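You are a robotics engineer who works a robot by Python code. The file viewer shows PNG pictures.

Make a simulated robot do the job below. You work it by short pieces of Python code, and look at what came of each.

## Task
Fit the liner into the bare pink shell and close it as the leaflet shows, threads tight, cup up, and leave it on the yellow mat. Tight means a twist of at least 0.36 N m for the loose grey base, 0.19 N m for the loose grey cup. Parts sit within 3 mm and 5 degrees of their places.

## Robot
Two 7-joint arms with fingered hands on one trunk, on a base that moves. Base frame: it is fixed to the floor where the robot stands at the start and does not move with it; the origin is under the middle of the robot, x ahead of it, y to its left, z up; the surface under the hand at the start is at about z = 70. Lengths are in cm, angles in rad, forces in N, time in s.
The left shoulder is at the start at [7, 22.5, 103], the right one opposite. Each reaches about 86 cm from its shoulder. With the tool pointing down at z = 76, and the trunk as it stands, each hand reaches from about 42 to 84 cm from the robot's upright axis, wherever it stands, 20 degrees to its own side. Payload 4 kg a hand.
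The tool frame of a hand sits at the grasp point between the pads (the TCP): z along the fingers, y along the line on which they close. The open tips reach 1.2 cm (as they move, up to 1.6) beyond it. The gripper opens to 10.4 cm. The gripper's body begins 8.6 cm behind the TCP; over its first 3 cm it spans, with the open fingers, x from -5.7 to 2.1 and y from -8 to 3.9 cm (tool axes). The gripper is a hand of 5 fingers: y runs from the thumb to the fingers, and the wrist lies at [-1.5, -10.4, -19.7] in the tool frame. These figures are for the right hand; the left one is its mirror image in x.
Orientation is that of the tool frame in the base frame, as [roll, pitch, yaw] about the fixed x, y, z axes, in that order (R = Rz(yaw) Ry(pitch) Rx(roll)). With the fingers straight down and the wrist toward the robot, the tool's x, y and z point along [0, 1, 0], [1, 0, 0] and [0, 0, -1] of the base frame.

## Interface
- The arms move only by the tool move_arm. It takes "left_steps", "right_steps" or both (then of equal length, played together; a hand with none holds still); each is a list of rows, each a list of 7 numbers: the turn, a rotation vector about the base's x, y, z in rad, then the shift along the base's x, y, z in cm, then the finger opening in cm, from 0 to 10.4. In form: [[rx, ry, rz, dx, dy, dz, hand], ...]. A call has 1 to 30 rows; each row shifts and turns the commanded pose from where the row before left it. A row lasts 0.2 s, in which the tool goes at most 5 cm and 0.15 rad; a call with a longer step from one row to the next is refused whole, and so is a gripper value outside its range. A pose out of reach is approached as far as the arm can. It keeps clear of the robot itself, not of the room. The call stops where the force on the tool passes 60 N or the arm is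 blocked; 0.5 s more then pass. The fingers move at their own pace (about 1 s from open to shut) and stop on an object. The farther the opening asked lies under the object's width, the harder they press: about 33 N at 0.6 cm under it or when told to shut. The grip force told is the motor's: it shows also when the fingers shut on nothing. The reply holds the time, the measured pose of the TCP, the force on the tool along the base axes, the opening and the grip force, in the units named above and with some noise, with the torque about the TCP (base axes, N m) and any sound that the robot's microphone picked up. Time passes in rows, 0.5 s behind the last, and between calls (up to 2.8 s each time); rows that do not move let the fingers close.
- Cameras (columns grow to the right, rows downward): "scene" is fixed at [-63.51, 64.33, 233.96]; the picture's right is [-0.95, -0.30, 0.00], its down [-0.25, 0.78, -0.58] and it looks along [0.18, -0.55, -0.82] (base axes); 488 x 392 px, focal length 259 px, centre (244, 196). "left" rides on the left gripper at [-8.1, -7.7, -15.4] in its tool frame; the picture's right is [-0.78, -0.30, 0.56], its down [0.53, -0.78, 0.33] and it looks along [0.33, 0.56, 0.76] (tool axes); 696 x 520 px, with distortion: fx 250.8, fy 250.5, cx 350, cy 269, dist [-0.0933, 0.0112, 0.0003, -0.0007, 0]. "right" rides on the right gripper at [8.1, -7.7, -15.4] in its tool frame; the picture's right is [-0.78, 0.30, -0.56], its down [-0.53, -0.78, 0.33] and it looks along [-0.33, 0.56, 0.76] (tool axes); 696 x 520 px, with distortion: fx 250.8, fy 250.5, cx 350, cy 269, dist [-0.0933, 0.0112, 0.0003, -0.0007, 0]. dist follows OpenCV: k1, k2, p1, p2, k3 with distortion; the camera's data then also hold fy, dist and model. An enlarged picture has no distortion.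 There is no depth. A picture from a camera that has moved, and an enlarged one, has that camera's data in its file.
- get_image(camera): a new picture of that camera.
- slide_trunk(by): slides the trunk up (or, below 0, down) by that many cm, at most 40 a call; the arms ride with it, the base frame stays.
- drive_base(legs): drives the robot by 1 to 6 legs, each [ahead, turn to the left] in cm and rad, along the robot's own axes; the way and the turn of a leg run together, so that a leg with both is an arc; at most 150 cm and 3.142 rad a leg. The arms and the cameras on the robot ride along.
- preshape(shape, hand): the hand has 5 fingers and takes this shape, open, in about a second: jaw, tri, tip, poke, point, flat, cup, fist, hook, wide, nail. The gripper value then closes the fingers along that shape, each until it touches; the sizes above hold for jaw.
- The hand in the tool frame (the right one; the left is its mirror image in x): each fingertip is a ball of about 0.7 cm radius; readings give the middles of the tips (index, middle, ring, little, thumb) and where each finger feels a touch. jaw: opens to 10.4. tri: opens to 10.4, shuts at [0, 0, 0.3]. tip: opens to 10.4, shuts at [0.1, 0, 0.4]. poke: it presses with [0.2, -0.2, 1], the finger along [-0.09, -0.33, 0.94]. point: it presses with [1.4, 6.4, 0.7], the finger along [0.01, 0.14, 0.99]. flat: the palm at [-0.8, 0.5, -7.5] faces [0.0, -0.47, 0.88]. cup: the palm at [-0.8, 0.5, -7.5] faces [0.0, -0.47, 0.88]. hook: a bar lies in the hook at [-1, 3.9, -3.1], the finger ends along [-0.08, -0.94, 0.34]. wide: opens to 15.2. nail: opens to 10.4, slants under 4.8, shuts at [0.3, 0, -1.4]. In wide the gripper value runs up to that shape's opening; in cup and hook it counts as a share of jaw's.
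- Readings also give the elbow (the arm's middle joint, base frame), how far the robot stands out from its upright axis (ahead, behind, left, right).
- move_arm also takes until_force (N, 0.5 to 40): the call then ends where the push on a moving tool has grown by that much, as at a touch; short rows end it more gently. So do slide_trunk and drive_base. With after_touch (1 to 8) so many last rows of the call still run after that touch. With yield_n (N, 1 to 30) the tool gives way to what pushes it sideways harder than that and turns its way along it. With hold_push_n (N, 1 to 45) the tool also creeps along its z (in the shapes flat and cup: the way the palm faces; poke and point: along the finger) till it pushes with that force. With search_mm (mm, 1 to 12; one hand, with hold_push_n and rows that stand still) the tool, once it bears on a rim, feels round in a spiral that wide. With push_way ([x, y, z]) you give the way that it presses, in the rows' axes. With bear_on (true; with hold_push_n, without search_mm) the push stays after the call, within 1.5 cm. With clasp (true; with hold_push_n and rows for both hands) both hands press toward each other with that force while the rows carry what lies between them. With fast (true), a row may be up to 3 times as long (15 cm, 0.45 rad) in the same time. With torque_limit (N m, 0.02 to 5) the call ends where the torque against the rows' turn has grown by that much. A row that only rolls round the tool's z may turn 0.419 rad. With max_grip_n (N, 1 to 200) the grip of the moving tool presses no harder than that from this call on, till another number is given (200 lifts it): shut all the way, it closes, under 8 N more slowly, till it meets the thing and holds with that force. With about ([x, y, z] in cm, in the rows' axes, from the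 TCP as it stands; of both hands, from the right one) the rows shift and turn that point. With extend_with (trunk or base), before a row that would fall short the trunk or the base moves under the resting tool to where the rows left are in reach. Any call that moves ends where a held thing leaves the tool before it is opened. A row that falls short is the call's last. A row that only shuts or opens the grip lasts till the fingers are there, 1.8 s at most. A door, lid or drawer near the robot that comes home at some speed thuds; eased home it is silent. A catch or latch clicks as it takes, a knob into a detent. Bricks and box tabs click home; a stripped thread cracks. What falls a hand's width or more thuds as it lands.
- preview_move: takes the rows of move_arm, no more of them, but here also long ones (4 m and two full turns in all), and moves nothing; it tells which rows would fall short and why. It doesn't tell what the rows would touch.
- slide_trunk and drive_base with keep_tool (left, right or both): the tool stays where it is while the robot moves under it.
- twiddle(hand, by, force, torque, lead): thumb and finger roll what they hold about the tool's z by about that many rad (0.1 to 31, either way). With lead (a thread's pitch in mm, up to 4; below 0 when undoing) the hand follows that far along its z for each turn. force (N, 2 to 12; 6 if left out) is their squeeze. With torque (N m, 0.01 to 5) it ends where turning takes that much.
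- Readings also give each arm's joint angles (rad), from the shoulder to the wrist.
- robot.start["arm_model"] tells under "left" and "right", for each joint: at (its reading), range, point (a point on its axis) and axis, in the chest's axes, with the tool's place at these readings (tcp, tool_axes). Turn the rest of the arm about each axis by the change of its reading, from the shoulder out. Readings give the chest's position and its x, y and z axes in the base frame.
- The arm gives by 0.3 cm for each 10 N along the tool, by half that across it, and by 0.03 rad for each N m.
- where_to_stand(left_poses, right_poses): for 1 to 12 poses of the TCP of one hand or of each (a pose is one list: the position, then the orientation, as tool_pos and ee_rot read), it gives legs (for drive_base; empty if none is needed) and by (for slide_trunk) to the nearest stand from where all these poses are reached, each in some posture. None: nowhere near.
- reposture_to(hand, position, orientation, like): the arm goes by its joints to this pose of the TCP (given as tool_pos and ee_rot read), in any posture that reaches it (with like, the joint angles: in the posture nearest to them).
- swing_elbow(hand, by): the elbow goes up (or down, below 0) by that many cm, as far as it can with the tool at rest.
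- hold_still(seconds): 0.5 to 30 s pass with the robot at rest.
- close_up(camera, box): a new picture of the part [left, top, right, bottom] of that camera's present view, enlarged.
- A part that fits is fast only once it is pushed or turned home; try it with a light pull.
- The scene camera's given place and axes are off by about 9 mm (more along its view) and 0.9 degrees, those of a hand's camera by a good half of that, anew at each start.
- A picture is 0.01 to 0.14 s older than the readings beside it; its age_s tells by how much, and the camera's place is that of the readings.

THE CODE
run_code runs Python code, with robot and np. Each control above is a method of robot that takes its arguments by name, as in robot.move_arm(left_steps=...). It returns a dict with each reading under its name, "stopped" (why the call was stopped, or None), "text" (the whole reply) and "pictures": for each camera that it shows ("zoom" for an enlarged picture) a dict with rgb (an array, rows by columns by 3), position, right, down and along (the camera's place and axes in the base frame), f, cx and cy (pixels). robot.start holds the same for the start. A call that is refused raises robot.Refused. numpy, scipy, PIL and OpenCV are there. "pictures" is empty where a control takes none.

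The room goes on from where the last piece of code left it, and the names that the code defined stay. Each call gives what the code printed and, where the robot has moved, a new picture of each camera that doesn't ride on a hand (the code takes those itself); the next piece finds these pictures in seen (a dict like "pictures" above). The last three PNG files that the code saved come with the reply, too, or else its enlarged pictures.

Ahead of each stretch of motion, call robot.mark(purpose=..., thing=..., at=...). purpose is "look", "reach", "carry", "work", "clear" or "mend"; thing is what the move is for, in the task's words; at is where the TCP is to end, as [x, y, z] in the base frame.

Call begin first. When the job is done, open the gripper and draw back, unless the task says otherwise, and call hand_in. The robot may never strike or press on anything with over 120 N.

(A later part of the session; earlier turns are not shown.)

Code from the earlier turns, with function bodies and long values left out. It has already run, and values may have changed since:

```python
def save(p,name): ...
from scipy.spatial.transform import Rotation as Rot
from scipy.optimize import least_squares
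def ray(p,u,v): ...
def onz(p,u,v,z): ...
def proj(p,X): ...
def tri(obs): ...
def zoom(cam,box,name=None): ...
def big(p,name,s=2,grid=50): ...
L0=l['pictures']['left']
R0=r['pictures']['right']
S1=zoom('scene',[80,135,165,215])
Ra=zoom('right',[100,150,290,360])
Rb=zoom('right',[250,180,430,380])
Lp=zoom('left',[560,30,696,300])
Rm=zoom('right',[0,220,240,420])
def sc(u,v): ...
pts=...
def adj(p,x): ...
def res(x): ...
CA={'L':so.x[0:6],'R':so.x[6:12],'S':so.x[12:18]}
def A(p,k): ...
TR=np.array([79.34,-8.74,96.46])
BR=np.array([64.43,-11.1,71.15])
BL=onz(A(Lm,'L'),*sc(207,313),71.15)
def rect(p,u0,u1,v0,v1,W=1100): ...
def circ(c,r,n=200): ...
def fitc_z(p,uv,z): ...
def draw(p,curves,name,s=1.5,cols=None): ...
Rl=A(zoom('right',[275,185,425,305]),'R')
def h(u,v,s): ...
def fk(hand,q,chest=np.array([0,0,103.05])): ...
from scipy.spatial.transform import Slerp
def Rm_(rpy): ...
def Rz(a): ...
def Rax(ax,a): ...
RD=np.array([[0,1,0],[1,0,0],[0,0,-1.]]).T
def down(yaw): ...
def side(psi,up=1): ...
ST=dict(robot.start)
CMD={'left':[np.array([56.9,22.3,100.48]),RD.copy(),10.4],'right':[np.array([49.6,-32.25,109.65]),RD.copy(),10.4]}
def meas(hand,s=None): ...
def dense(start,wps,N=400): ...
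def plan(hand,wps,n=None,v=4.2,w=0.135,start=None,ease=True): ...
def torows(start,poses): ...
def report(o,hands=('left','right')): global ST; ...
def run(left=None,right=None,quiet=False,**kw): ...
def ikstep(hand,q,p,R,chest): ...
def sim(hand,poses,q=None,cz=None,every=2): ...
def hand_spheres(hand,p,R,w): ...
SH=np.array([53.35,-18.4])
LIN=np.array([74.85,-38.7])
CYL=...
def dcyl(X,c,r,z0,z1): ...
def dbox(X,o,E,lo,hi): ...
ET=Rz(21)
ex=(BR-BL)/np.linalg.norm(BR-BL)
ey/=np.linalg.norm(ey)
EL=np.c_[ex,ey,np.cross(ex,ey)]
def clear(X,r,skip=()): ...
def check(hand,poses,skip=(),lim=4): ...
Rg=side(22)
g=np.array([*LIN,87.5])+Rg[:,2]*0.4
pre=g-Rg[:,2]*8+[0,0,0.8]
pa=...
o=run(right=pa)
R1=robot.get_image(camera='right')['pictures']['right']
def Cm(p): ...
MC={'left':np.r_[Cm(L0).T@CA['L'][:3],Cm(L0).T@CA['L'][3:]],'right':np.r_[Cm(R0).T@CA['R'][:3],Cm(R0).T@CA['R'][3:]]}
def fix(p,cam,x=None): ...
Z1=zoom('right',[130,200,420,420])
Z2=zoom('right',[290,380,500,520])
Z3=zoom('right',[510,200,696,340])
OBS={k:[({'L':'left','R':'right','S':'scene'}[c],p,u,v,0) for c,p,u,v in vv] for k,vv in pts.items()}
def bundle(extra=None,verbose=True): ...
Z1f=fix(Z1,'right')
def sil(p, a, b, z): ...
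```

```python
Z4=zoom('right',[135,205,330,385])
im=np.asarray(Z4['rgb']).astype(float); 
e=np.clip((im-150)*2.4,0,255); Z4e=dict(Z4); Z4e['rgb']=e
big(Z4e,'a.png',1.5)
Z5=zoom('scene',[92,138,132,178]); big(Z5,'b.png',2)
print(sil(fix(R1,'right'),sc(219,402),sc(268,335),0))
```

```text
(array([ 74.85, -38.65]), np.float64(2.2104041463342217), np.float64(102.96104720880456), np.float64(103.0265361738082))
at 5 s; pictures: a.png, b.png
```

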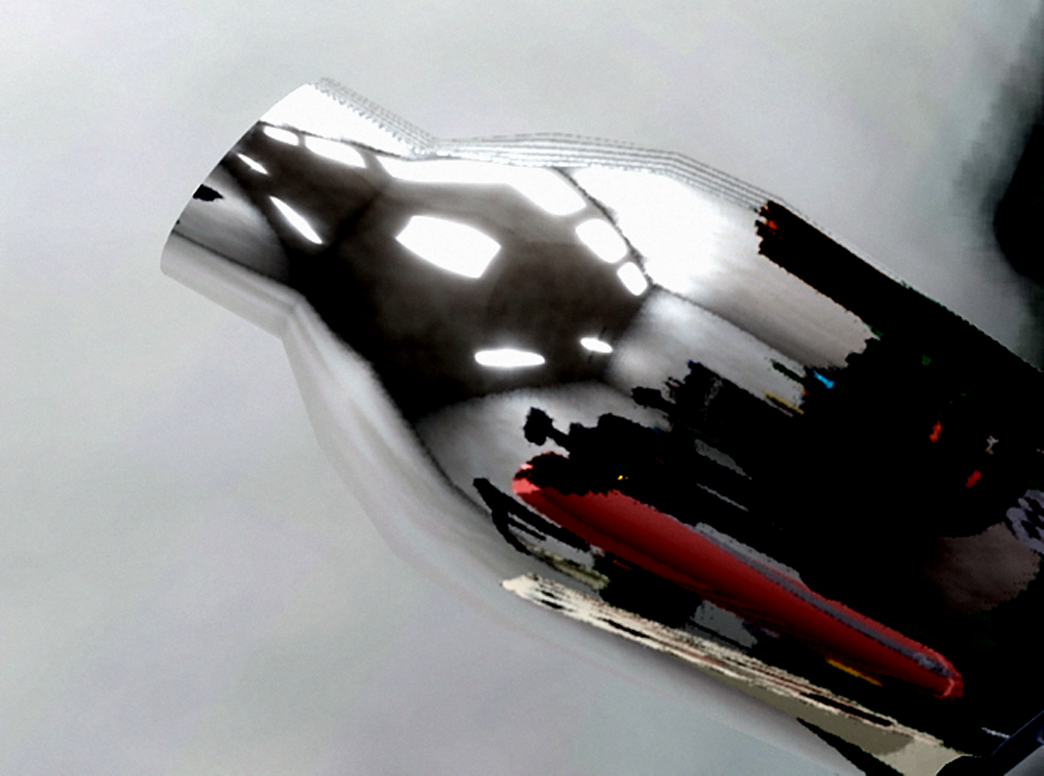

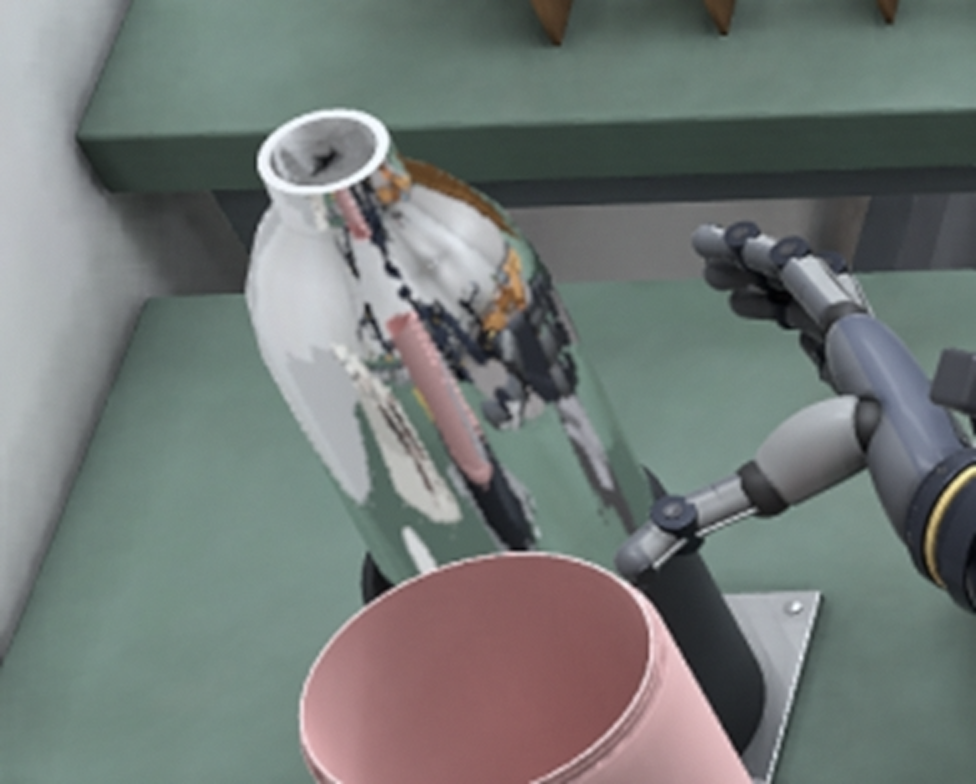

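```python
d=ray(Z4,*sc(162,268))[1]+ray(Z4,*sc(324,78))[1]; uvn=proj(Z4,np.asarray(Z4['position'])+d*10)[0]
OBS['linertop']=[('right',Rb,503,80,0),('scene',Z5,*h(324,151,2),0),('right',Z4,*uvn,1)]
OBS['lplateNRscrew'][1]=('scene',Z5,*h(794,606,2),0)
PT=bundle(verbose=False); print({k:v for k,v in PT.items()}); print(MC)
Rl_raw=adj(Rl,np.zeros(6))
silp=[(fix(Z4,'right'),sc(770,201)),(fix(Z4,'right'),sc(1035,366)),(fix(Z1,'right'),sc(618,599)),(fix(Z1,'right'),sc(690,648)),
      (fix(Z5,'scene'),h(285,400,2)),(fix(Z5,'scene'),h(365,540,2)),(fix(Z5,'scene'),h(580,350,2)),(fix(Z5,'scene'),h(640,465,2)),
      (Rl,sc(378,289)),(Rl,sc(484,203)),(Rl,sc(535,560)),(Rl,sc(638,497))]
top=PT['linertop']
def res(x):
    b=np.array([x[0],x[1],72]); t=np.array([x[2],x[3],top[2]]); a=(t-b)/np.linalg.norm(t-b); out=[]
    for p,uv in silp:
        o,d=ray(p,*uv); n=np.cross(d,a); n/=np.linalg.norm(n); out.append((abs((o-b)@n)-x[4])/0.1)
    return out+[(x[2]-top[0])/0.2,(x[3]-top[1])/0.15,(x[0]-75)/0.5,(x[1]+38.5)/0.5]
so=least_squares(res,[75,-38.5,74,-38.5,5]); print(so.x,np.round(so.fun,1))
print(sil(fix(Z4,'right'),sc(162,268),sc(324,78),0),sil(fix(Z4,'right'),sc(284,337),sc(437,141),0),sil(fix(Z4,'right'),sc(398,553),sc(676,153),0))
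```

```text
{'matFR': array([53.26, -4.66, 70.17]), 'matFL': array([46.33, 13.96, 70.17]), 'plateFLscrew': array([57.22, -9.83, 70.62]), 'plateNLscrew': array([ 44.46, -14.78,  70.62]), 'lplateFLscrew': array([ 78.06, -30.62,  70.63]), 'lplateNRscrew': array([ 71.1 , -46.09,  70.62]), 'stopper': array([ 80.89, -21.61,  75.52]), 'leafTR': array([79.33, -8.84, 96.46]), 'leafBR': array([ 64.45, -11.28,  71.03]), 'linertop': array([ 73.15, -38.69, 102.42]), 'lplateNLscrew': array([ 66.82, -34.82,  70.62])}
{'left': array([-0.19, -0.17,  0.09, -0.  , -0.  , -0.  ]), 'right': array([-0.07,  0.26, -0.08, -0.01,  0.  ,  0.  ]), 'scene': array([ 0.08, -0.22,  0.35,  0.01,  0.01, -0.  ])}
[ 75.08 -38.8   73.38 -38.54   5.1 ] [-1.4 -0.  -3.5  1.  -0.1 -0.1  0.4  1.4  2.5  0.2  1.  -1.4  1.2  1.   0.2 -0.6]
(array([ 74.84, -38.58]), np.float64(2.321196255500412), np.float64(102.88341183291928), np.float64(102.84340325110414)) (array([ 74.84, -38.55]), np.float64(2.42014560768576), np.float64(100.52577427434684), np.float64(100.52052287955719)) (array([ 74.84, -38.48]), np.float64(4.98518380863021), np.float64(96.47306935303337), np.float64(96.45678879169793))
at 5 s; pictures: none, as the robot has not moved
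```

```python
Rg=Rax([0,-1,0],3)@side(22); g=np.array([74.15,-38.68,87.4])+Rg[:,2]*0.4
pa=plan('right',[(g,Rg,13.0)],n=4)
pa+=[(g,Rg,8.5)]
o=run(right=pa,max_grip_n=28)
print(o['text'])
R2=robot.get_image(camera='right')['pictures']['right']; big(R2,'a.png',1.5)
Z=zoom('scene',[92,138,142,188]); big(Z,'b.png',2)
```

```text
t 7.0 stopped: None chest [0.02, -0.05, 103.02]
right pos [ 74.71 -38.45  87.36] err [ 0.19  0.08 -0.06] roterr [ 0.13 -0.08  0.27] F [0.8, -0.6, -0.7] T [-0.07, -0.11, 0.01] w 8.89 g 26.5
   q [0.497, 0.131, 0.269, 1.431, 0.124, -0.326, 1.456] elbow [24.54, -27.12, 75.12]
   > right_touch: [[0.71, 4.96, -1.87], [-1.01, 5.0, 0.45], [-2.65, 4.96, 0.01], -, [0.1, -5.0, -1.38]]
   > right joints allow a turn about the tool's z of: [2.967, -1.92]
time: 7.0
left_tool_pos: [57.03, 22.36, 100.45]
left_ee_rot: [-3.139, -0.001, 1.57]
left_wrist_force: [-0.1, 0.6, 0.5]
left_wrist_torque: [0.02, 0.02, 0.03]
left_width: 10.34
left_grasp_force: 0.2
left_shape: jaw
left_fingertips: [[-0.62, 5.87, 0.26], [1.12, 5.89, 0.41], [2.83, 6.0, -0.01], [4.26, 5.69, -1.9], [0.09, -5.86, 0.17]]
left_joint angles: [1.265, 0.574, -0.531, 1.798, 0.841, -2.009, 0.635]
left_elbow: [34.61, 39.42, 96.01]
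right_tool_pos: [74.71, -38.45, 87.36]
right_ee_rot: [0.341, -1.517, -3.094]
right_wrist_force: [0.8, -0.6, -0.7]
right_wrist_torque: [-0.07, -0.11, 0.01]
right_width: 8.89
right_grasp_force: 26.5
right_shape: wide
right_fingertips: [[0.54, 5.47, 0.33], [-1.1, 5.32, 0.36], [-2.74, 5.42, 0.02], [-4.3, 5.74, -1.83], [0.14, -5.57, 0.23]]
right_touch: [[0.71, 4.96, -1.87], [-1.01, 5.0, 0.45], [-2.65, 4.96, 0.01], -, [0.1, -5.0, -1.38]]
right_joint angles: [0.497, 0.131, 0.269, 1.431, 0.124, -0.326, 1.456]
right_elbow: [24.54, -27.12, 75.12]
right joints allow a turn about the tool's z of: [2.967, -1.92]
trunk travel left (down, up): [-52.5, 41.5]
robot x, y, heading: [0.43, 0.17, 0.001]
stands out: [78.1, 27.0, 47.5, 46.8]
chest position: [0.02, -0.05, 103.02]
chest axes: [[1.0, 0.0001, -0.0003], [-0.0001, 1.0, 0.0001], [0.0003, -0.0001, 1.0]]
at 7 s; pictures: scene, a.png, b.png
```

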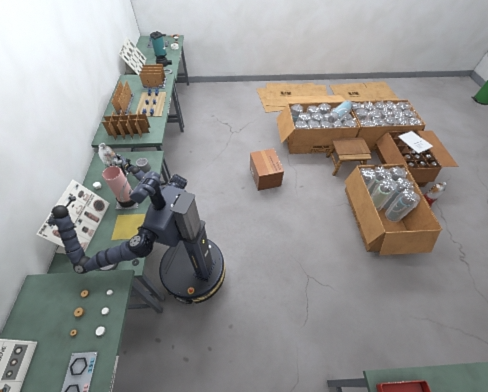

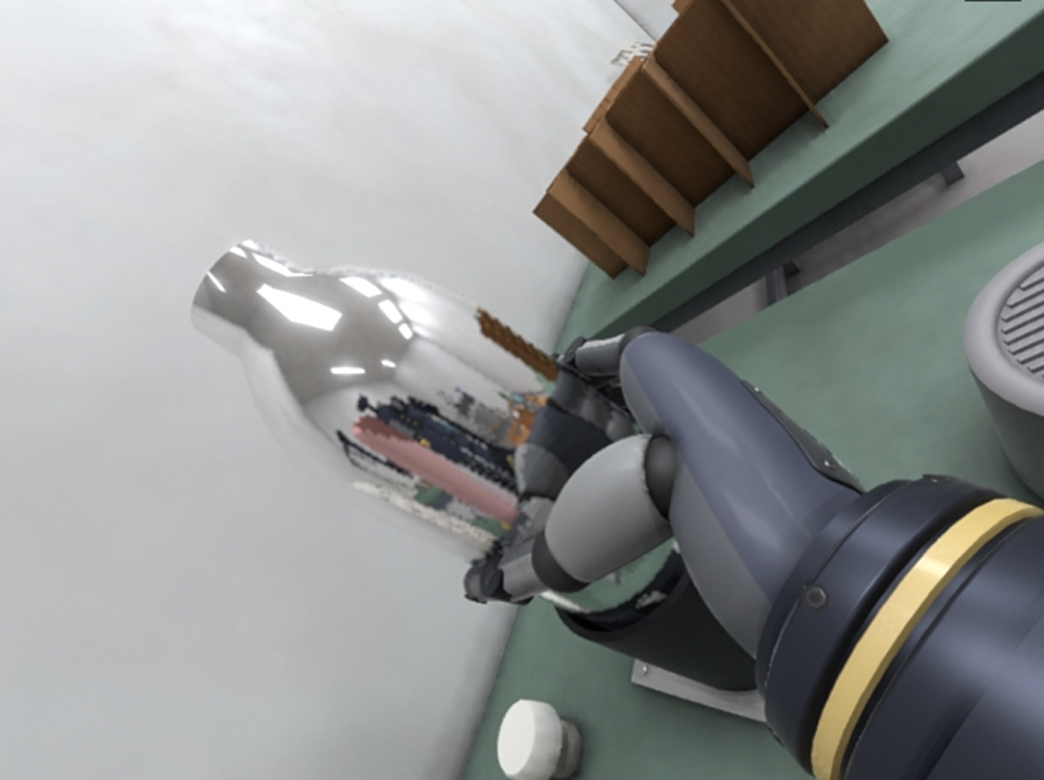

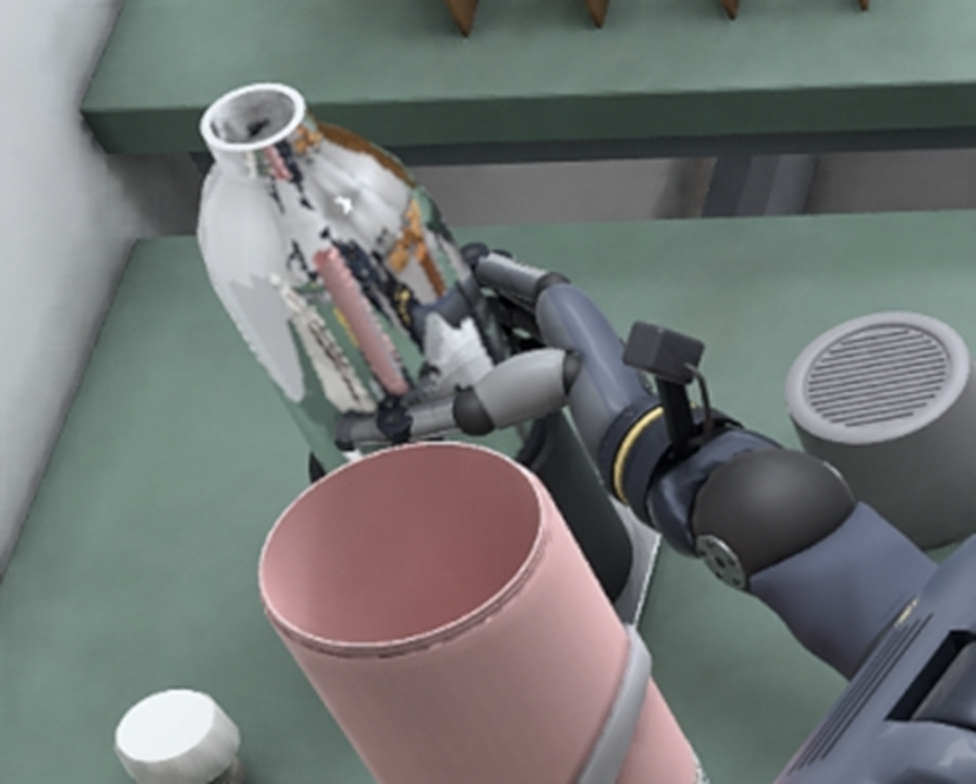

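```python
robot.mark(purpose='carry',thing='liner',at=[53.8,-18.3,105.0])
o=robot.slide_trunk(by=17)
for hd in CMD: CMD[hd][0]=CMD[hd][0]+[0,0,17]
report(o)
print(ST['right_fingertips'])
R3=robot.get_image(camera='right')['pictures']['right']; big(R3,'a.png',1.5)
L1=robot.get_image(camera='left')['pictures']['left']; big(L1,'b.png',1.5)
```

```text
t 9.6 stopped: None chest [0.13, 0.03, 119.9]
left pos [ 57.08  22.26 117.19] err [ 0.18 -0.04 -0.29] roterr [ 0.06  0.15 -0.05] F [0.2, 0.1, 0.6] T [0.03, 0.05, 0.05] w 10.34 g 0.0
   q [1.269, 0.574, -0.531, 1.796, 0.843, -2.011, 0.634] elbow [34.48, 39.51, 112.98]
right pos [ 74.82 -38.41 104.27] err [ 0.3   0.12 -0.15] roterr [0.11 0.09 0.15] F [0.0, -0.1, -5.1] T [-0.03, -0.01, -0.01] w 9.7 g 27.5
   q [0.497, 0.131, 0.269, 1.435, 0.122, -0.33, 1.456] elbow [24.19, -27.57, 92.1]
   > right_touch: [[0.65, 4.69, -1.87], [-1.08, 4.82, 0.45], [-2.77, 4.81, -0.02], [-4.33, 4.56, -2.24], [0.12, -5.18, -1.26]]
[[0.53, 5.27, 0.39], [-1.06, 5.27, 0.31], [-2.88, 5.25, -0.03], [-4.24, 5.31, -1.65], [-0.04, -6.03, 0.08]]
at 10 s; pictures: scene, a.png, b.png
```

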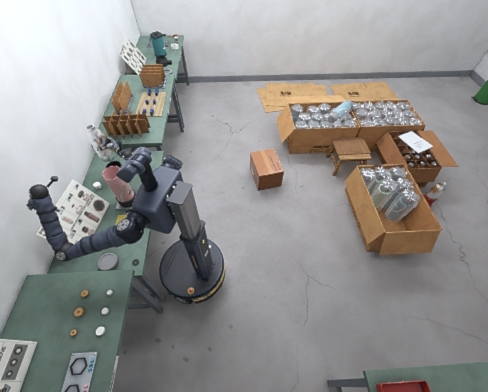

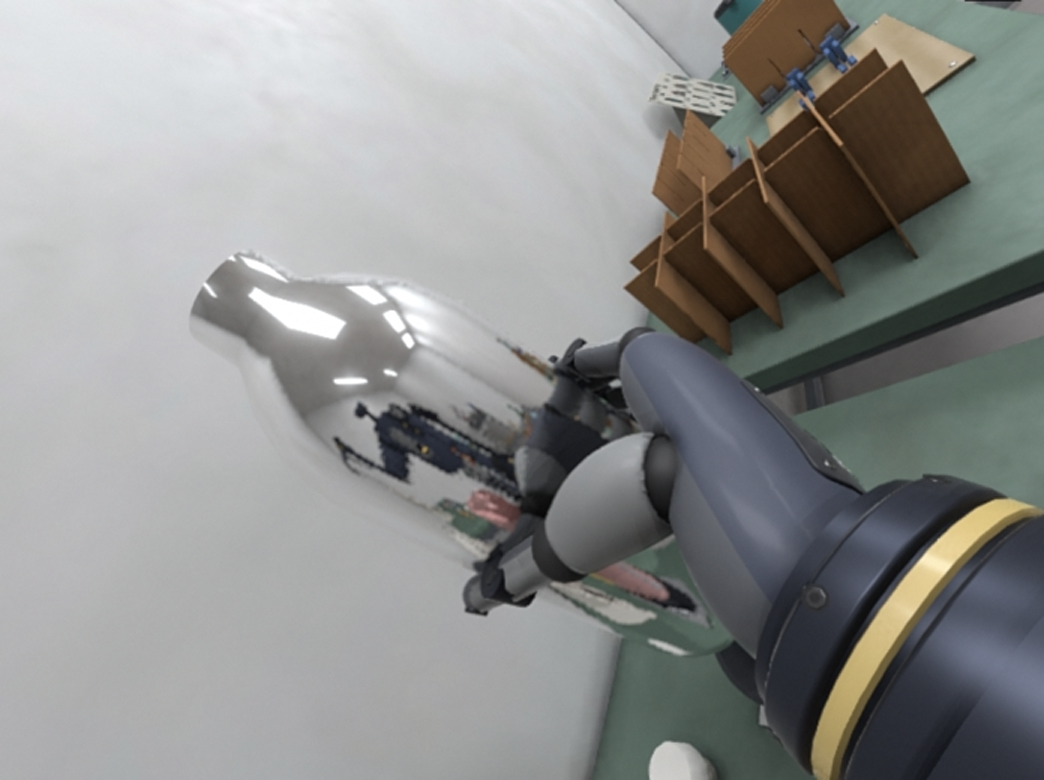

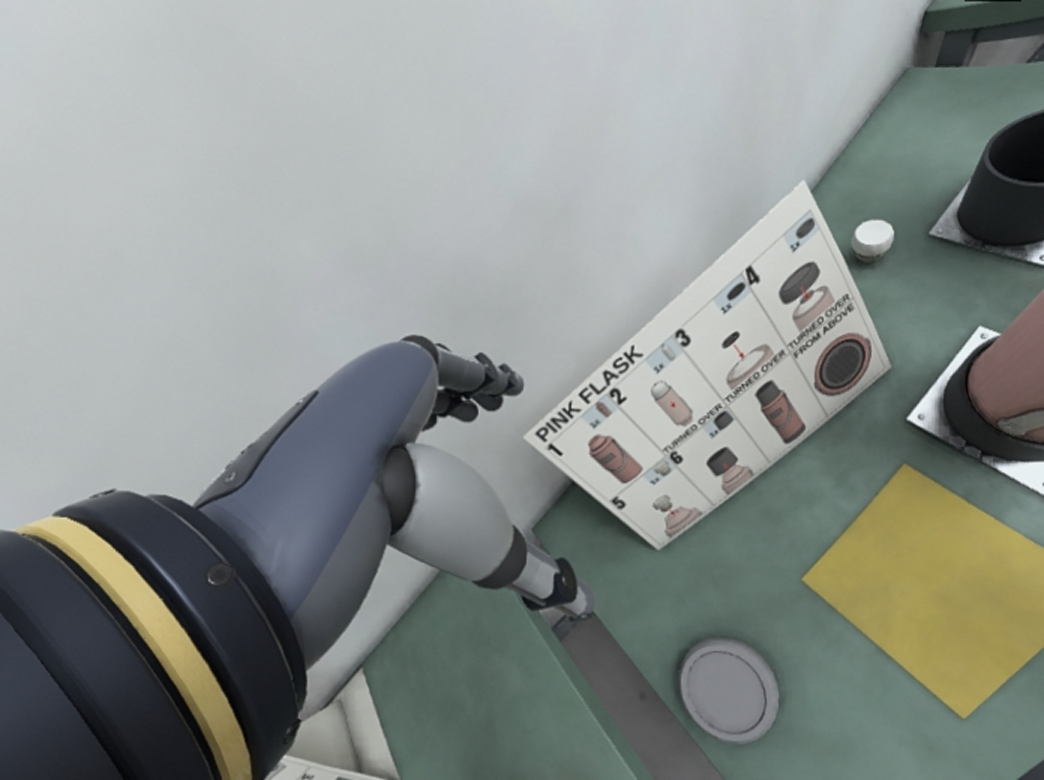

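```python
o=robot.get_image(camera='right'); print({k:o.get(k) for k in('time','right_width','right_touch','right_fingertips','right_wrist_force','right_wrist_torque')})
for hd in CMD: CMD[hd][0]=CMD[hd][0]+[0.15,0.05,-0.15]
Lq=zoom('left',[540,100,696,330]); big(Lq,'a.png',1.5)
Lr=zoom('left',[430,290,696,520]); big(Lr,'b.png',1.5)
def flip_wps(p0,R0,p1,psi1,via,n=6,w=8.5):
    R1=side(psi1,-1); out=[]
    # roll about tool z by -180 deg, blended with the small change of heading
    Rend0=R0@Rax([0,0,1],-180); dR=Rot.from_matrix(R1@Rend0.T).as_rotvec()
    for k in range(1,n+1):
        s=k/n; out.append((via(s),Rot.from_rotvec(dR*s).as_matrix()@R0@Rax([0,0,1],-180*s),w))
    return out
p0=CMD['right'][0].copy(); p1=np.array([53.8,-18.3,119.5])
def via(s):
    zf=np.interp(s,[0,1/6,2/6,3/6,4/6,1],[0,0.35,0.68,0.92,1.05,1]); xf=np.interp(s,[0,1/6,2/6,3/6,4/6,5/6,1],[0,0.1,0.24,0.42,0.62,0.82,1])
    return np.r_[p0[:2]+(p1[:2]-p0[:2])*xf,p0[2]+(p1[2]-p0[2])*zf]
pa=plan('right',flip_wps(p0,CMD['right'][1],p1,15,via)); check('right',pa,skip=('liner',)); q=sim('right',pa,every=3)
print(robot.preview_move(right_steps=torows(CMD['right'],pa))['text'])
```

```text
{'time': None, 'right_width': None, 'right_touch': None, 'right_fingertips': None, 'right_wrist_force': None, 'right_wrist_torque': None}
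right 25 rows; clearance {}
0 tcp [ 74.47 -38.29 104.9 ] q [ 0.49  0.14  0.26  1.44  0.1  -0.29  1.44] elb [ 24.16 -27.48  92.11] wr [ 52.45 -36.05 101.65] e 0.000
3 tcp [ 72.95 -36.81 108.81] q [ 0.46  0.19  0.19  1.48 -0.02 -0.1   1.32] elb [ 23.09 -29.03  91.8 ] wr [ 51.66 -35.7  102.02] e 0.000
6 tcp [ 70.87 -34.81 112.84] q [ 0.43  0.27  0.13  1.54 -0.14  0.08  1.2 ] elb [ 22.11 -31.66  91.99] wr [ 50.7  -36.18 103.27] e 0.000
9 tcp [ 68.28 -32.3  116.24] q [ 0.41  0.39  0.06  1.61 -0.25  0.21  1.09] elb [ 21.01 -35.1   92.76] wr [ 49.37 -37.07 105.28] e 0.000
12 tcp [ 65.26 -29.38 118.71] q [ 0.39  0.53 -0.    1.71 -0.37  0.3   0.99] elb [ 19.67 -39.18  94.35] wr [ 47.53 -37.85 108.01] e 0.000
15 tcp [ 62.02 -26.25 120.25] q [ 0.38  0.71 -0.08  1.83 -0.5   0.34  0.91] elb [ 18.17 -43.79  97.24] wr [ 45.21 -38.09 111.44] e 0.000
18 tcp [ 58.77 -23.1  120.02] q [ 0.38  0.9  -0.16  1.96 -0.64  0.34  0.85] elb [ 16.45 -48.23 101.45] wr [ 42.49 -37.41 114.47] e 0.000
21 tcp [ 55.73 -20.16 119.7 ] q [ 0.51  1.16 -0.37  2.11 -0.82  0.27  0.87] elb [ 15.3  -52.51 108.84] wr [ 39.56 -35.55 118.26] e 0.000
24 tcp [ 53.8 -18.3 119.5] q [ 0.87  1.33 -0.76  2.21 -1.16  0.22  1.12] elb [ 15.05 -54.18 115.06] wr [ 37.45 -33.49 121.  ] e 0.000
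every row is in reach
right fingertips at the last pose, as now bent (base frame): [[52.6, -13.1, 119.0], [52.7, -13.0, 120.7], [52.4, -13.1, 122.4], [50.7, -13.5, 123.9], [55.4, -24.0, 119.6]]
at 10 s; pictures: scene, a.png, b.png
```

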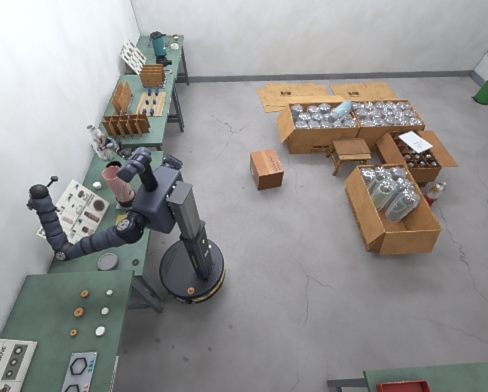

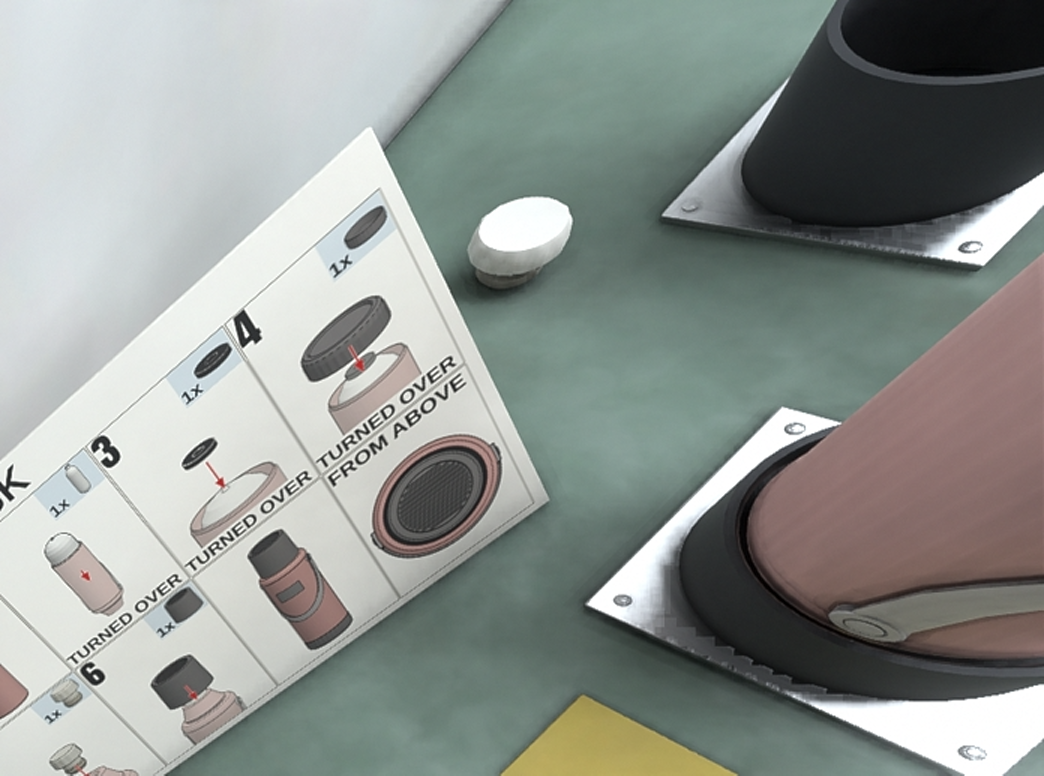

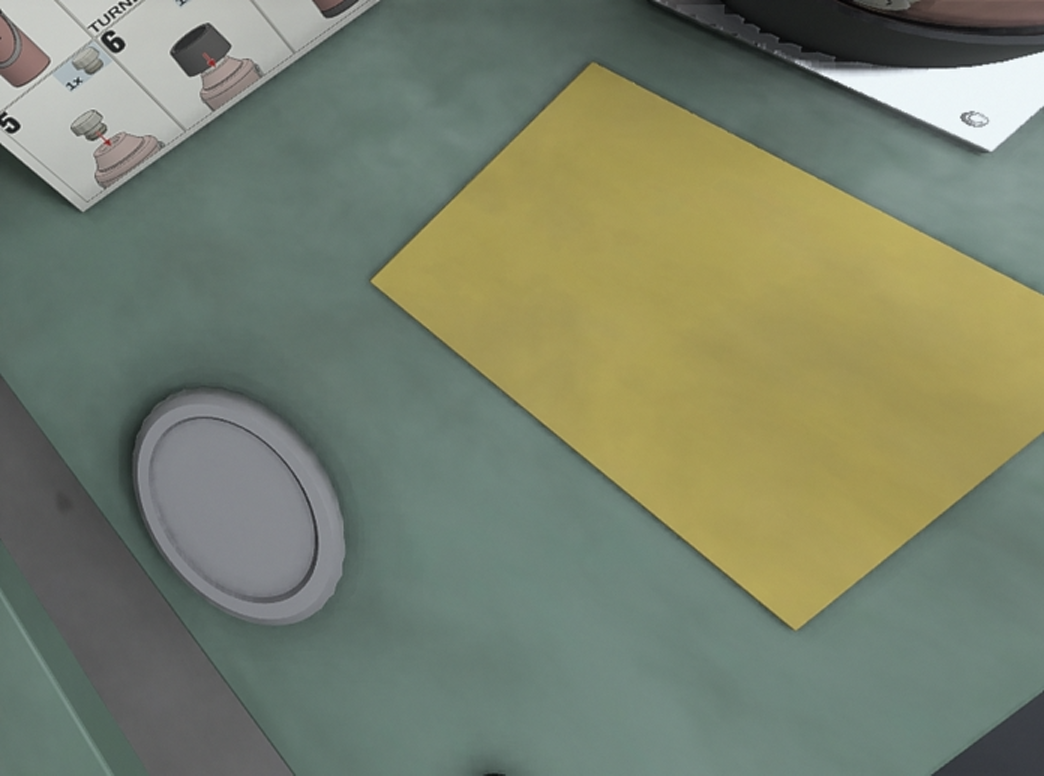

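```python
OBS['plateFLscrew'].append(('left',Lq,*sc(623,600),1))
OBS['plateNLscrew'].append(('left',Lq,*sc(971,751),1))
OBS['plateFRscrew']=[('left',Lq,*sc(794,428),1),('left',Lp,*sc(1008,400),0)]
OBS['lplateFLscrew'].append(('left',Lq,*sc(689,206),1))
OBS['lplateNLscrew'].append(('left',Lq,*sc(970,246),1))
OBS['stopper'].append(('left',Lq,*sc(524,224),1))
OBS['leafTR'].append(('left',Lq,*sc(370,127),1))
OBS['leafBR'].append(('left',Lq,*sc(550,500),1))
OBS['matFR'].append(('left',Lr,*sc(593,63),1))
OBS['matFL'].append(('left',Lr,*sc(371,281),1))
OBS['plateNRscrew']=[('right',Rm,*sc(947,422),0),('right',Ra,424,456,0)]
def extra(P,c):
    a,b,cc,d=P['plateFLscrew'],P['plateNLscrew'],P['plateNRscrew'],P['plateFRscrew']
    return list((a+cc-b-d)[:2]/0.05)+[(np.linalg.norm(a-b)-np.linalg.norm(b-cc))/0.05,((a-b)@(b-cc))/13.7/0.05]
_tri=tri
def tri(obs):
    os_=np.array([np.asarray(p['position']) for p,u,v in obs])
    if np.ptp(os_,axis=0).max()<1: return onz(obs[0][0],obs[0][1],obs[0][2],70.6),None
    return _tri(obs)
PT=bundle(extra)
print('nest centre',np.mean([PT[k] for k in('plateFLscrew','plateNLscrew','plateNRscrew','plateFRscrew')],axis=0))
print('mat NL',onz(fix(Lr,'left'),*sc(796,630),70.15),'mat NR',onz(fix(Rm,'right'),*sc(390,589),70.15))
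CMD['left'][2]=15.2
pl=plan('left',[(np.array([47.,2,127]),down(-35),15.2)],n=len(pa)); check('left',pl); sim('left',pl,every=6)
print(robot.preview_move(left_steps=torows(CMD['left'],pl),right_steps=torows(CMD['right'],pa))['text'])
```

```text
left [-0.23 -0.22 -0.04] [-0.34 -0.37  0.01]
right [ 0.07  0.18 -0.07] [-0.48 -0.09  0.05]
scene [ 0.07 -0.14  0.31] [ 0.5   0.71 -0.13]
matFR [53.22 -4.59 70.13]
matFL [46.22 14.06 70.13]
plateFLscrew [57.22 -9.85 70.43]
plateNLscrew [ 44.48 -14.66  70.41]
lplateFLscrew [ 78.16 -30.62  70.44]
lplateNRscrew [ 71.15 -46.15  70.43]
stopper [ 81.07 -21.65  75.34]
leafTR [79.44 -8.86 96.45]
leafBR [ 64.67 -11.59  70.31]
linertop [ 73.22 -38.77 102.39]
lplateNLscrew [ 66.86 -34.89  70.45]
plateFRscrew [ 62.02 -22.59  70.44]
plateNRscrew [ 49.27 -27.39  70.43]
chi [-0.4 -0.  -0.7  0.6  0.7 -0.2  0.3 -1.1  0.3  0.1 -0.2  0.2 -0.4 -0.1  0.3  0.1  0.4 -0.8 -0.3 -0.5 -0.4 -1.  -1.2  0.1  0.5  0.4 -0.1  0.   0.8 -0.7  0.5
  0.4  0.1 -0.3  0.1  0.1 -0.4  0.2  0.1  0.1  0.8 -0.6 -0.6 -0.4  0.2  0.8 -0.2 -0.4 -0.1  0.4 -0.1  0.5  0.4 -0.3  0.9  0.6 -0.7  0.2 -0.  -0.1  0.1  0.2
  0.  -0.  -0.1  1.2 -0.3 -0.3 -0.2  0.6  0.5 -0.2 -0.3  0.3  0.   0.4  0.4 -0.7 -0.8 -0.7 -0.1 -1.2 -1.3  0.   0.2  0.6 -0.2 -1.7 -0.3  0.2  0.1 -0.2  0.4
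  0.7  1.  -0.2 -0.2 -0.5 -0.4  0.1 -0.3 -0.3 -0.   0.3  0.4 -0.4  0.   0.3 -0.2  0.2 -0.4 -0.3 -0.2  0.2  0.3  0.   0.3 -0.1  0.1 -0.2 -0.5  0.1  0.   0.4
  0.3 -0.1  0.   0.   0.  -0.2  0.2  0.2  0.2]
nest centre [ 53.25 -18.62  70.43]
mat NL [27.58  6.99 70.15] mat NR [ 34.67 -11.81  70.15]
left 25 rows; clearance {}
0 tcp [ 56.86  21.96 117.52] q [ 1.27  0.57 -0.54  1.79  0.85 -2.01  0.63] elb [ 34.6   39.42 113.28] wr [ 46.43  23.58 137.23] e 0.000
6 tcp [ 54.34  16.86 119.94] q [ 1.38  0.53 -0.61  1.83  1.   -2.01  0.67] elb [ 35.8   38.22 115.94] wr [ 44.28  20.05 139.66] e 0.000
12 tcp [ 51.76  11.63 122.42] q [ 1.47  0.45 -0.66  1.83  1.11 -2.01  0.69] elb [ 37.22  35.81 118.47] wr [ 42.32  16.36 142.14] e 0.000
18 tcp [ 49.17   6.4  124.91] q [ 1.55  0.34 -0.68  1.8   1.19 -2.01  0.69] elb [ 38.53  32.37 120.81] wr [ 40.6   12.55 144.63] e 0.000
24 tcp [ 47.   2. 127.] q [ 1.61  0.23 -0.68  1.75  1.23 -2.01  0.67] elb [ 39.32  28.84 122.64] wr [ 39.31   9.22 146.72] e 0.000
Traceback (most recent call last):
  File "code22", line 26, in <module>
    print(robot.preview_move(left_steps=torows(CMD['left'],pl),right_steps=torows(CMD['right'],pa))['text'])
          ~~~~~~~~~~~~~~~~~~^^^^^^^^^^^^^^^^^^^^^^^^^^^^^^^^^^^^^^^^^^^^^^^^^^^^^^^^^^^^^^^^^^^^^^^
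Refused: 15.2 is not a number from 0 to 10.4
at 10 s; pictures: none, as the robot has not moved
```

```python
SH=np.array([53.3,-18.5]); CYL['shell'][0]=SH; CYL['nest'][0]=SH; CYL.pop('liner')
o=robot.preshape(shape='wide',hand='left'); report(o)
t=robot.preview_move(left_steps=torows(CMD['left'],pl),right_steps=torows(CMD['right'],pa))['text']; print(t)
assert 'every row is in reach' in t and float(ST['right_width'])>9
o=run(left=pl,right=pa)
print(ST['right_fingertips'])
R4=robot.get_image(camera='right')['pictures']['right']; big(R4,'a.png',1.5)
L2=robot.get_image(camera='left')['pictures']['left']; big(L2,'b.png',1.5)
Z=zoom('scene',[70,120,160,215]); big(Z,'c.png',2)
```

```text
t 10.5 stopped: None chest [0.06, -0.13, 119.88]
left pos [ 56.87  22.19 117.34] err [-0.18 -0.16  0.01] roterr [ 0.06  0.15 -0.05] F [0.2, 0.0, -0.2] T [-0.04, 0.02, 0.0] w 15.03 g 0.1
   q [1.271, 0.572, -0.531, 1.796, 0.843, -2.012, 0.635] elbow [34.43, 39.72, 113.03]
right pos [ 74.61 -38.41 104.27] err [-0.06  0.07  0.  ] roterr [ 0.03 -0.02  0.21] F [-0.5, 0.2, -4.8] T [-0.03, 0.02, -0.04] w 9.66 g 28.6
   q [0.499, 0.131, 0.269, 1.436, 0.124, -0.33, 1.456] elbow [24.19, -27.57, 92.1]
   > right_touch: [[0.66, 4.66, -1.87], [-1.09, 4.83, 0.46], [-2.85, 4.8, -0.01], [-4.28, 4.62, -2.11], [0.11, -5.16, -1.31]]
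every row is in reach
left fingertips at the last pose, as now bent (base frame): [[53.2, -3.2, 128.4], [54.1, -1.8, 128.2], [54.9, -0.3, 128.3], [55.4, 1.4, 130.3], [40.0, 6.7, 128.4]]
right fingertips at the last pose, as now bent (base frame): [[52.6, -13.1, 119.1], [52.7, -13.0, 120.7], [52.4, -13.1, 122.4], [50.7, -13.5, 123.9], [55.4, -24.0, 119.6]]
t 16.4 stopped: None chest [0.05, -0.07, 119.72]
left pos [ 46.79   1.89 127.09] err [-0.21 -0.11  0.09] roterr [-0.15 -0.01  0.12] F [0.3, 0.1, -0.2] T [0.03, -0.01, -0.01] w 15.15 g 0.0
   q [1.794, 0.4, -0.948, 1.759, 1.457, -1.759, 0.737] elbow [36.75, 33.71, 127.67]
right pos [ 53.65 -18.43 119.57] err [-0.15 -0.13  0.07] roterr [ 0.28 -0.18 -0.05] F [0.1, 0.3, -4.6] T [0.04, -0.01, -0.05] w 9.7 g 27.9
   q [0.887, 1.332, -0.768, 2.211, -1.152, 0.211, 1.121] elbow [14.88, -54.1, 115.0]
   > right_touch: [[0.67, 4.82, 0.34], [-1.01, 4.71, 0.52], [-2.69, 4.66, 0.13], [-4.15, 4.48, -1.98], [0.2, -5.26, -1.4]]
   > left joints allow a turn about the tool's z of: [1.92, -2.269]
   > right joints allow a turn about the tool's z of: [2.269, -3.491]
[[0.76, 5.16, 0.32], [-0.98, 5.14, 0.43], [-2.58, 5.16, 0.14], [-4.16, 5.34, -1.72], [0.06, -6.03, 0.11]]
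at 16 s; pictures: scene, a.png, b.png, c.png
```

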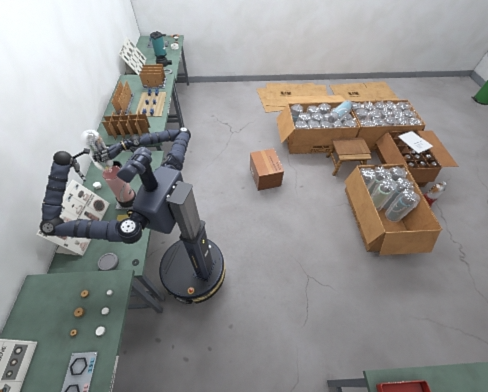

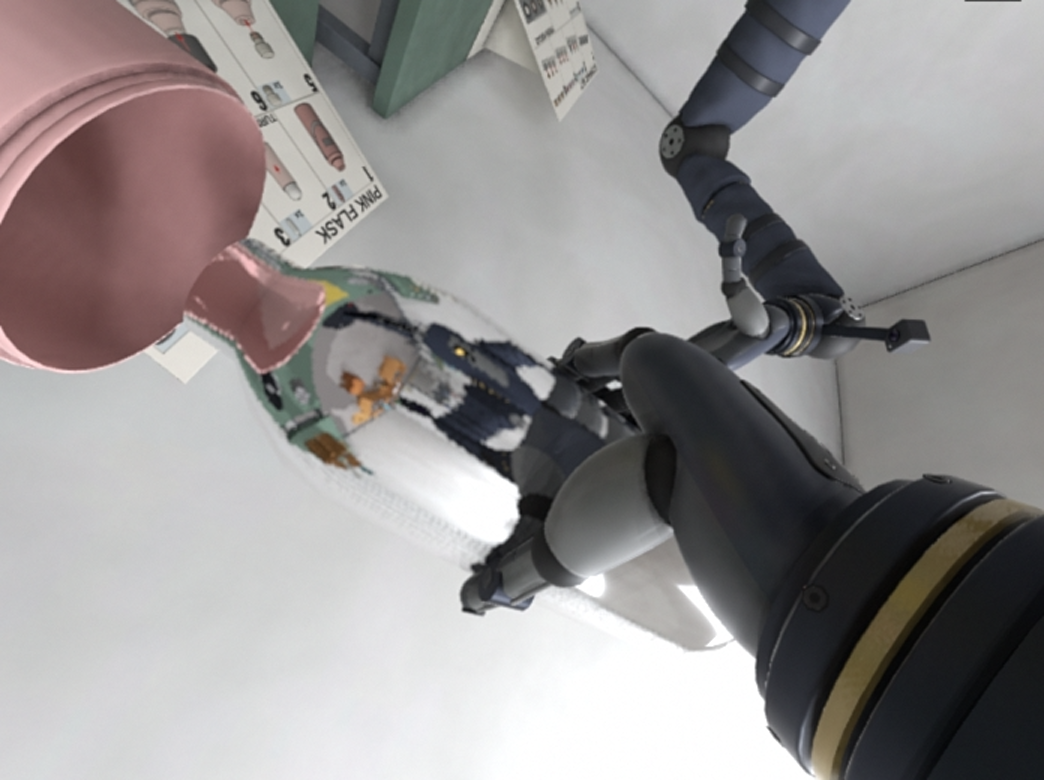

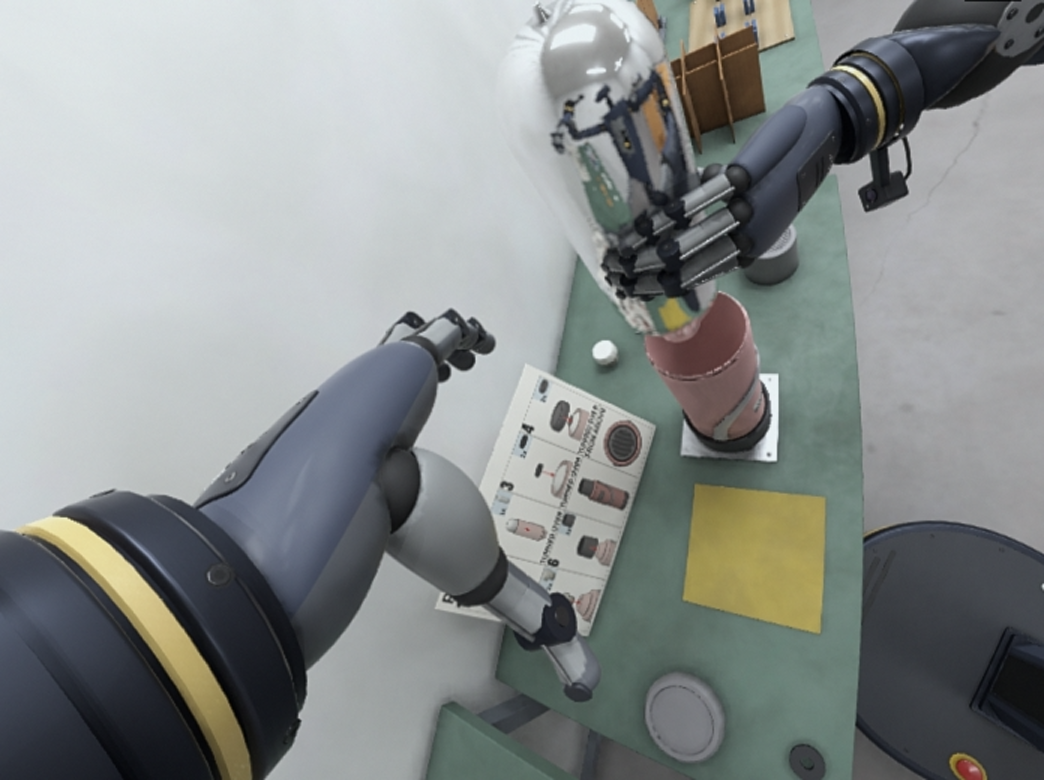

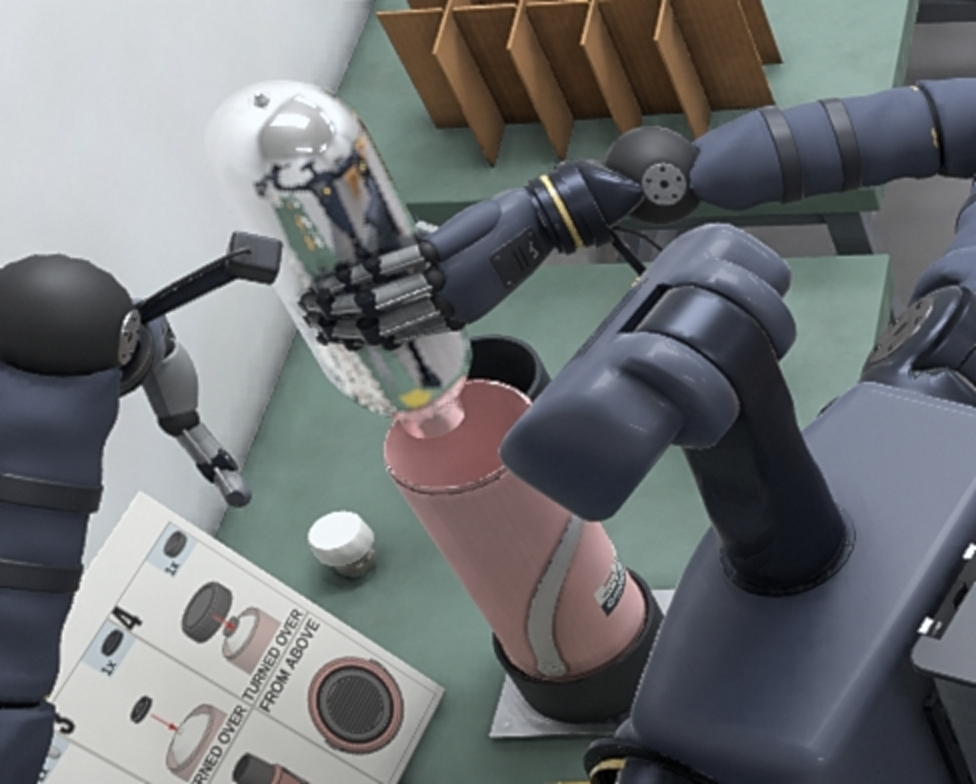

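```python
La2=zoom('left',[410,180,540,320]); big(La2,'a.png',1.5)
Lb2=zoom('left',[310,0,500,240]); big(Lb2,'b.png',1.5)
Ra4=zoom('right',[0,20,260,290]); big(Ra4,'c.png',1.5)
```

```text
at 16 s; pictures: a.png, b.png, c.png
```

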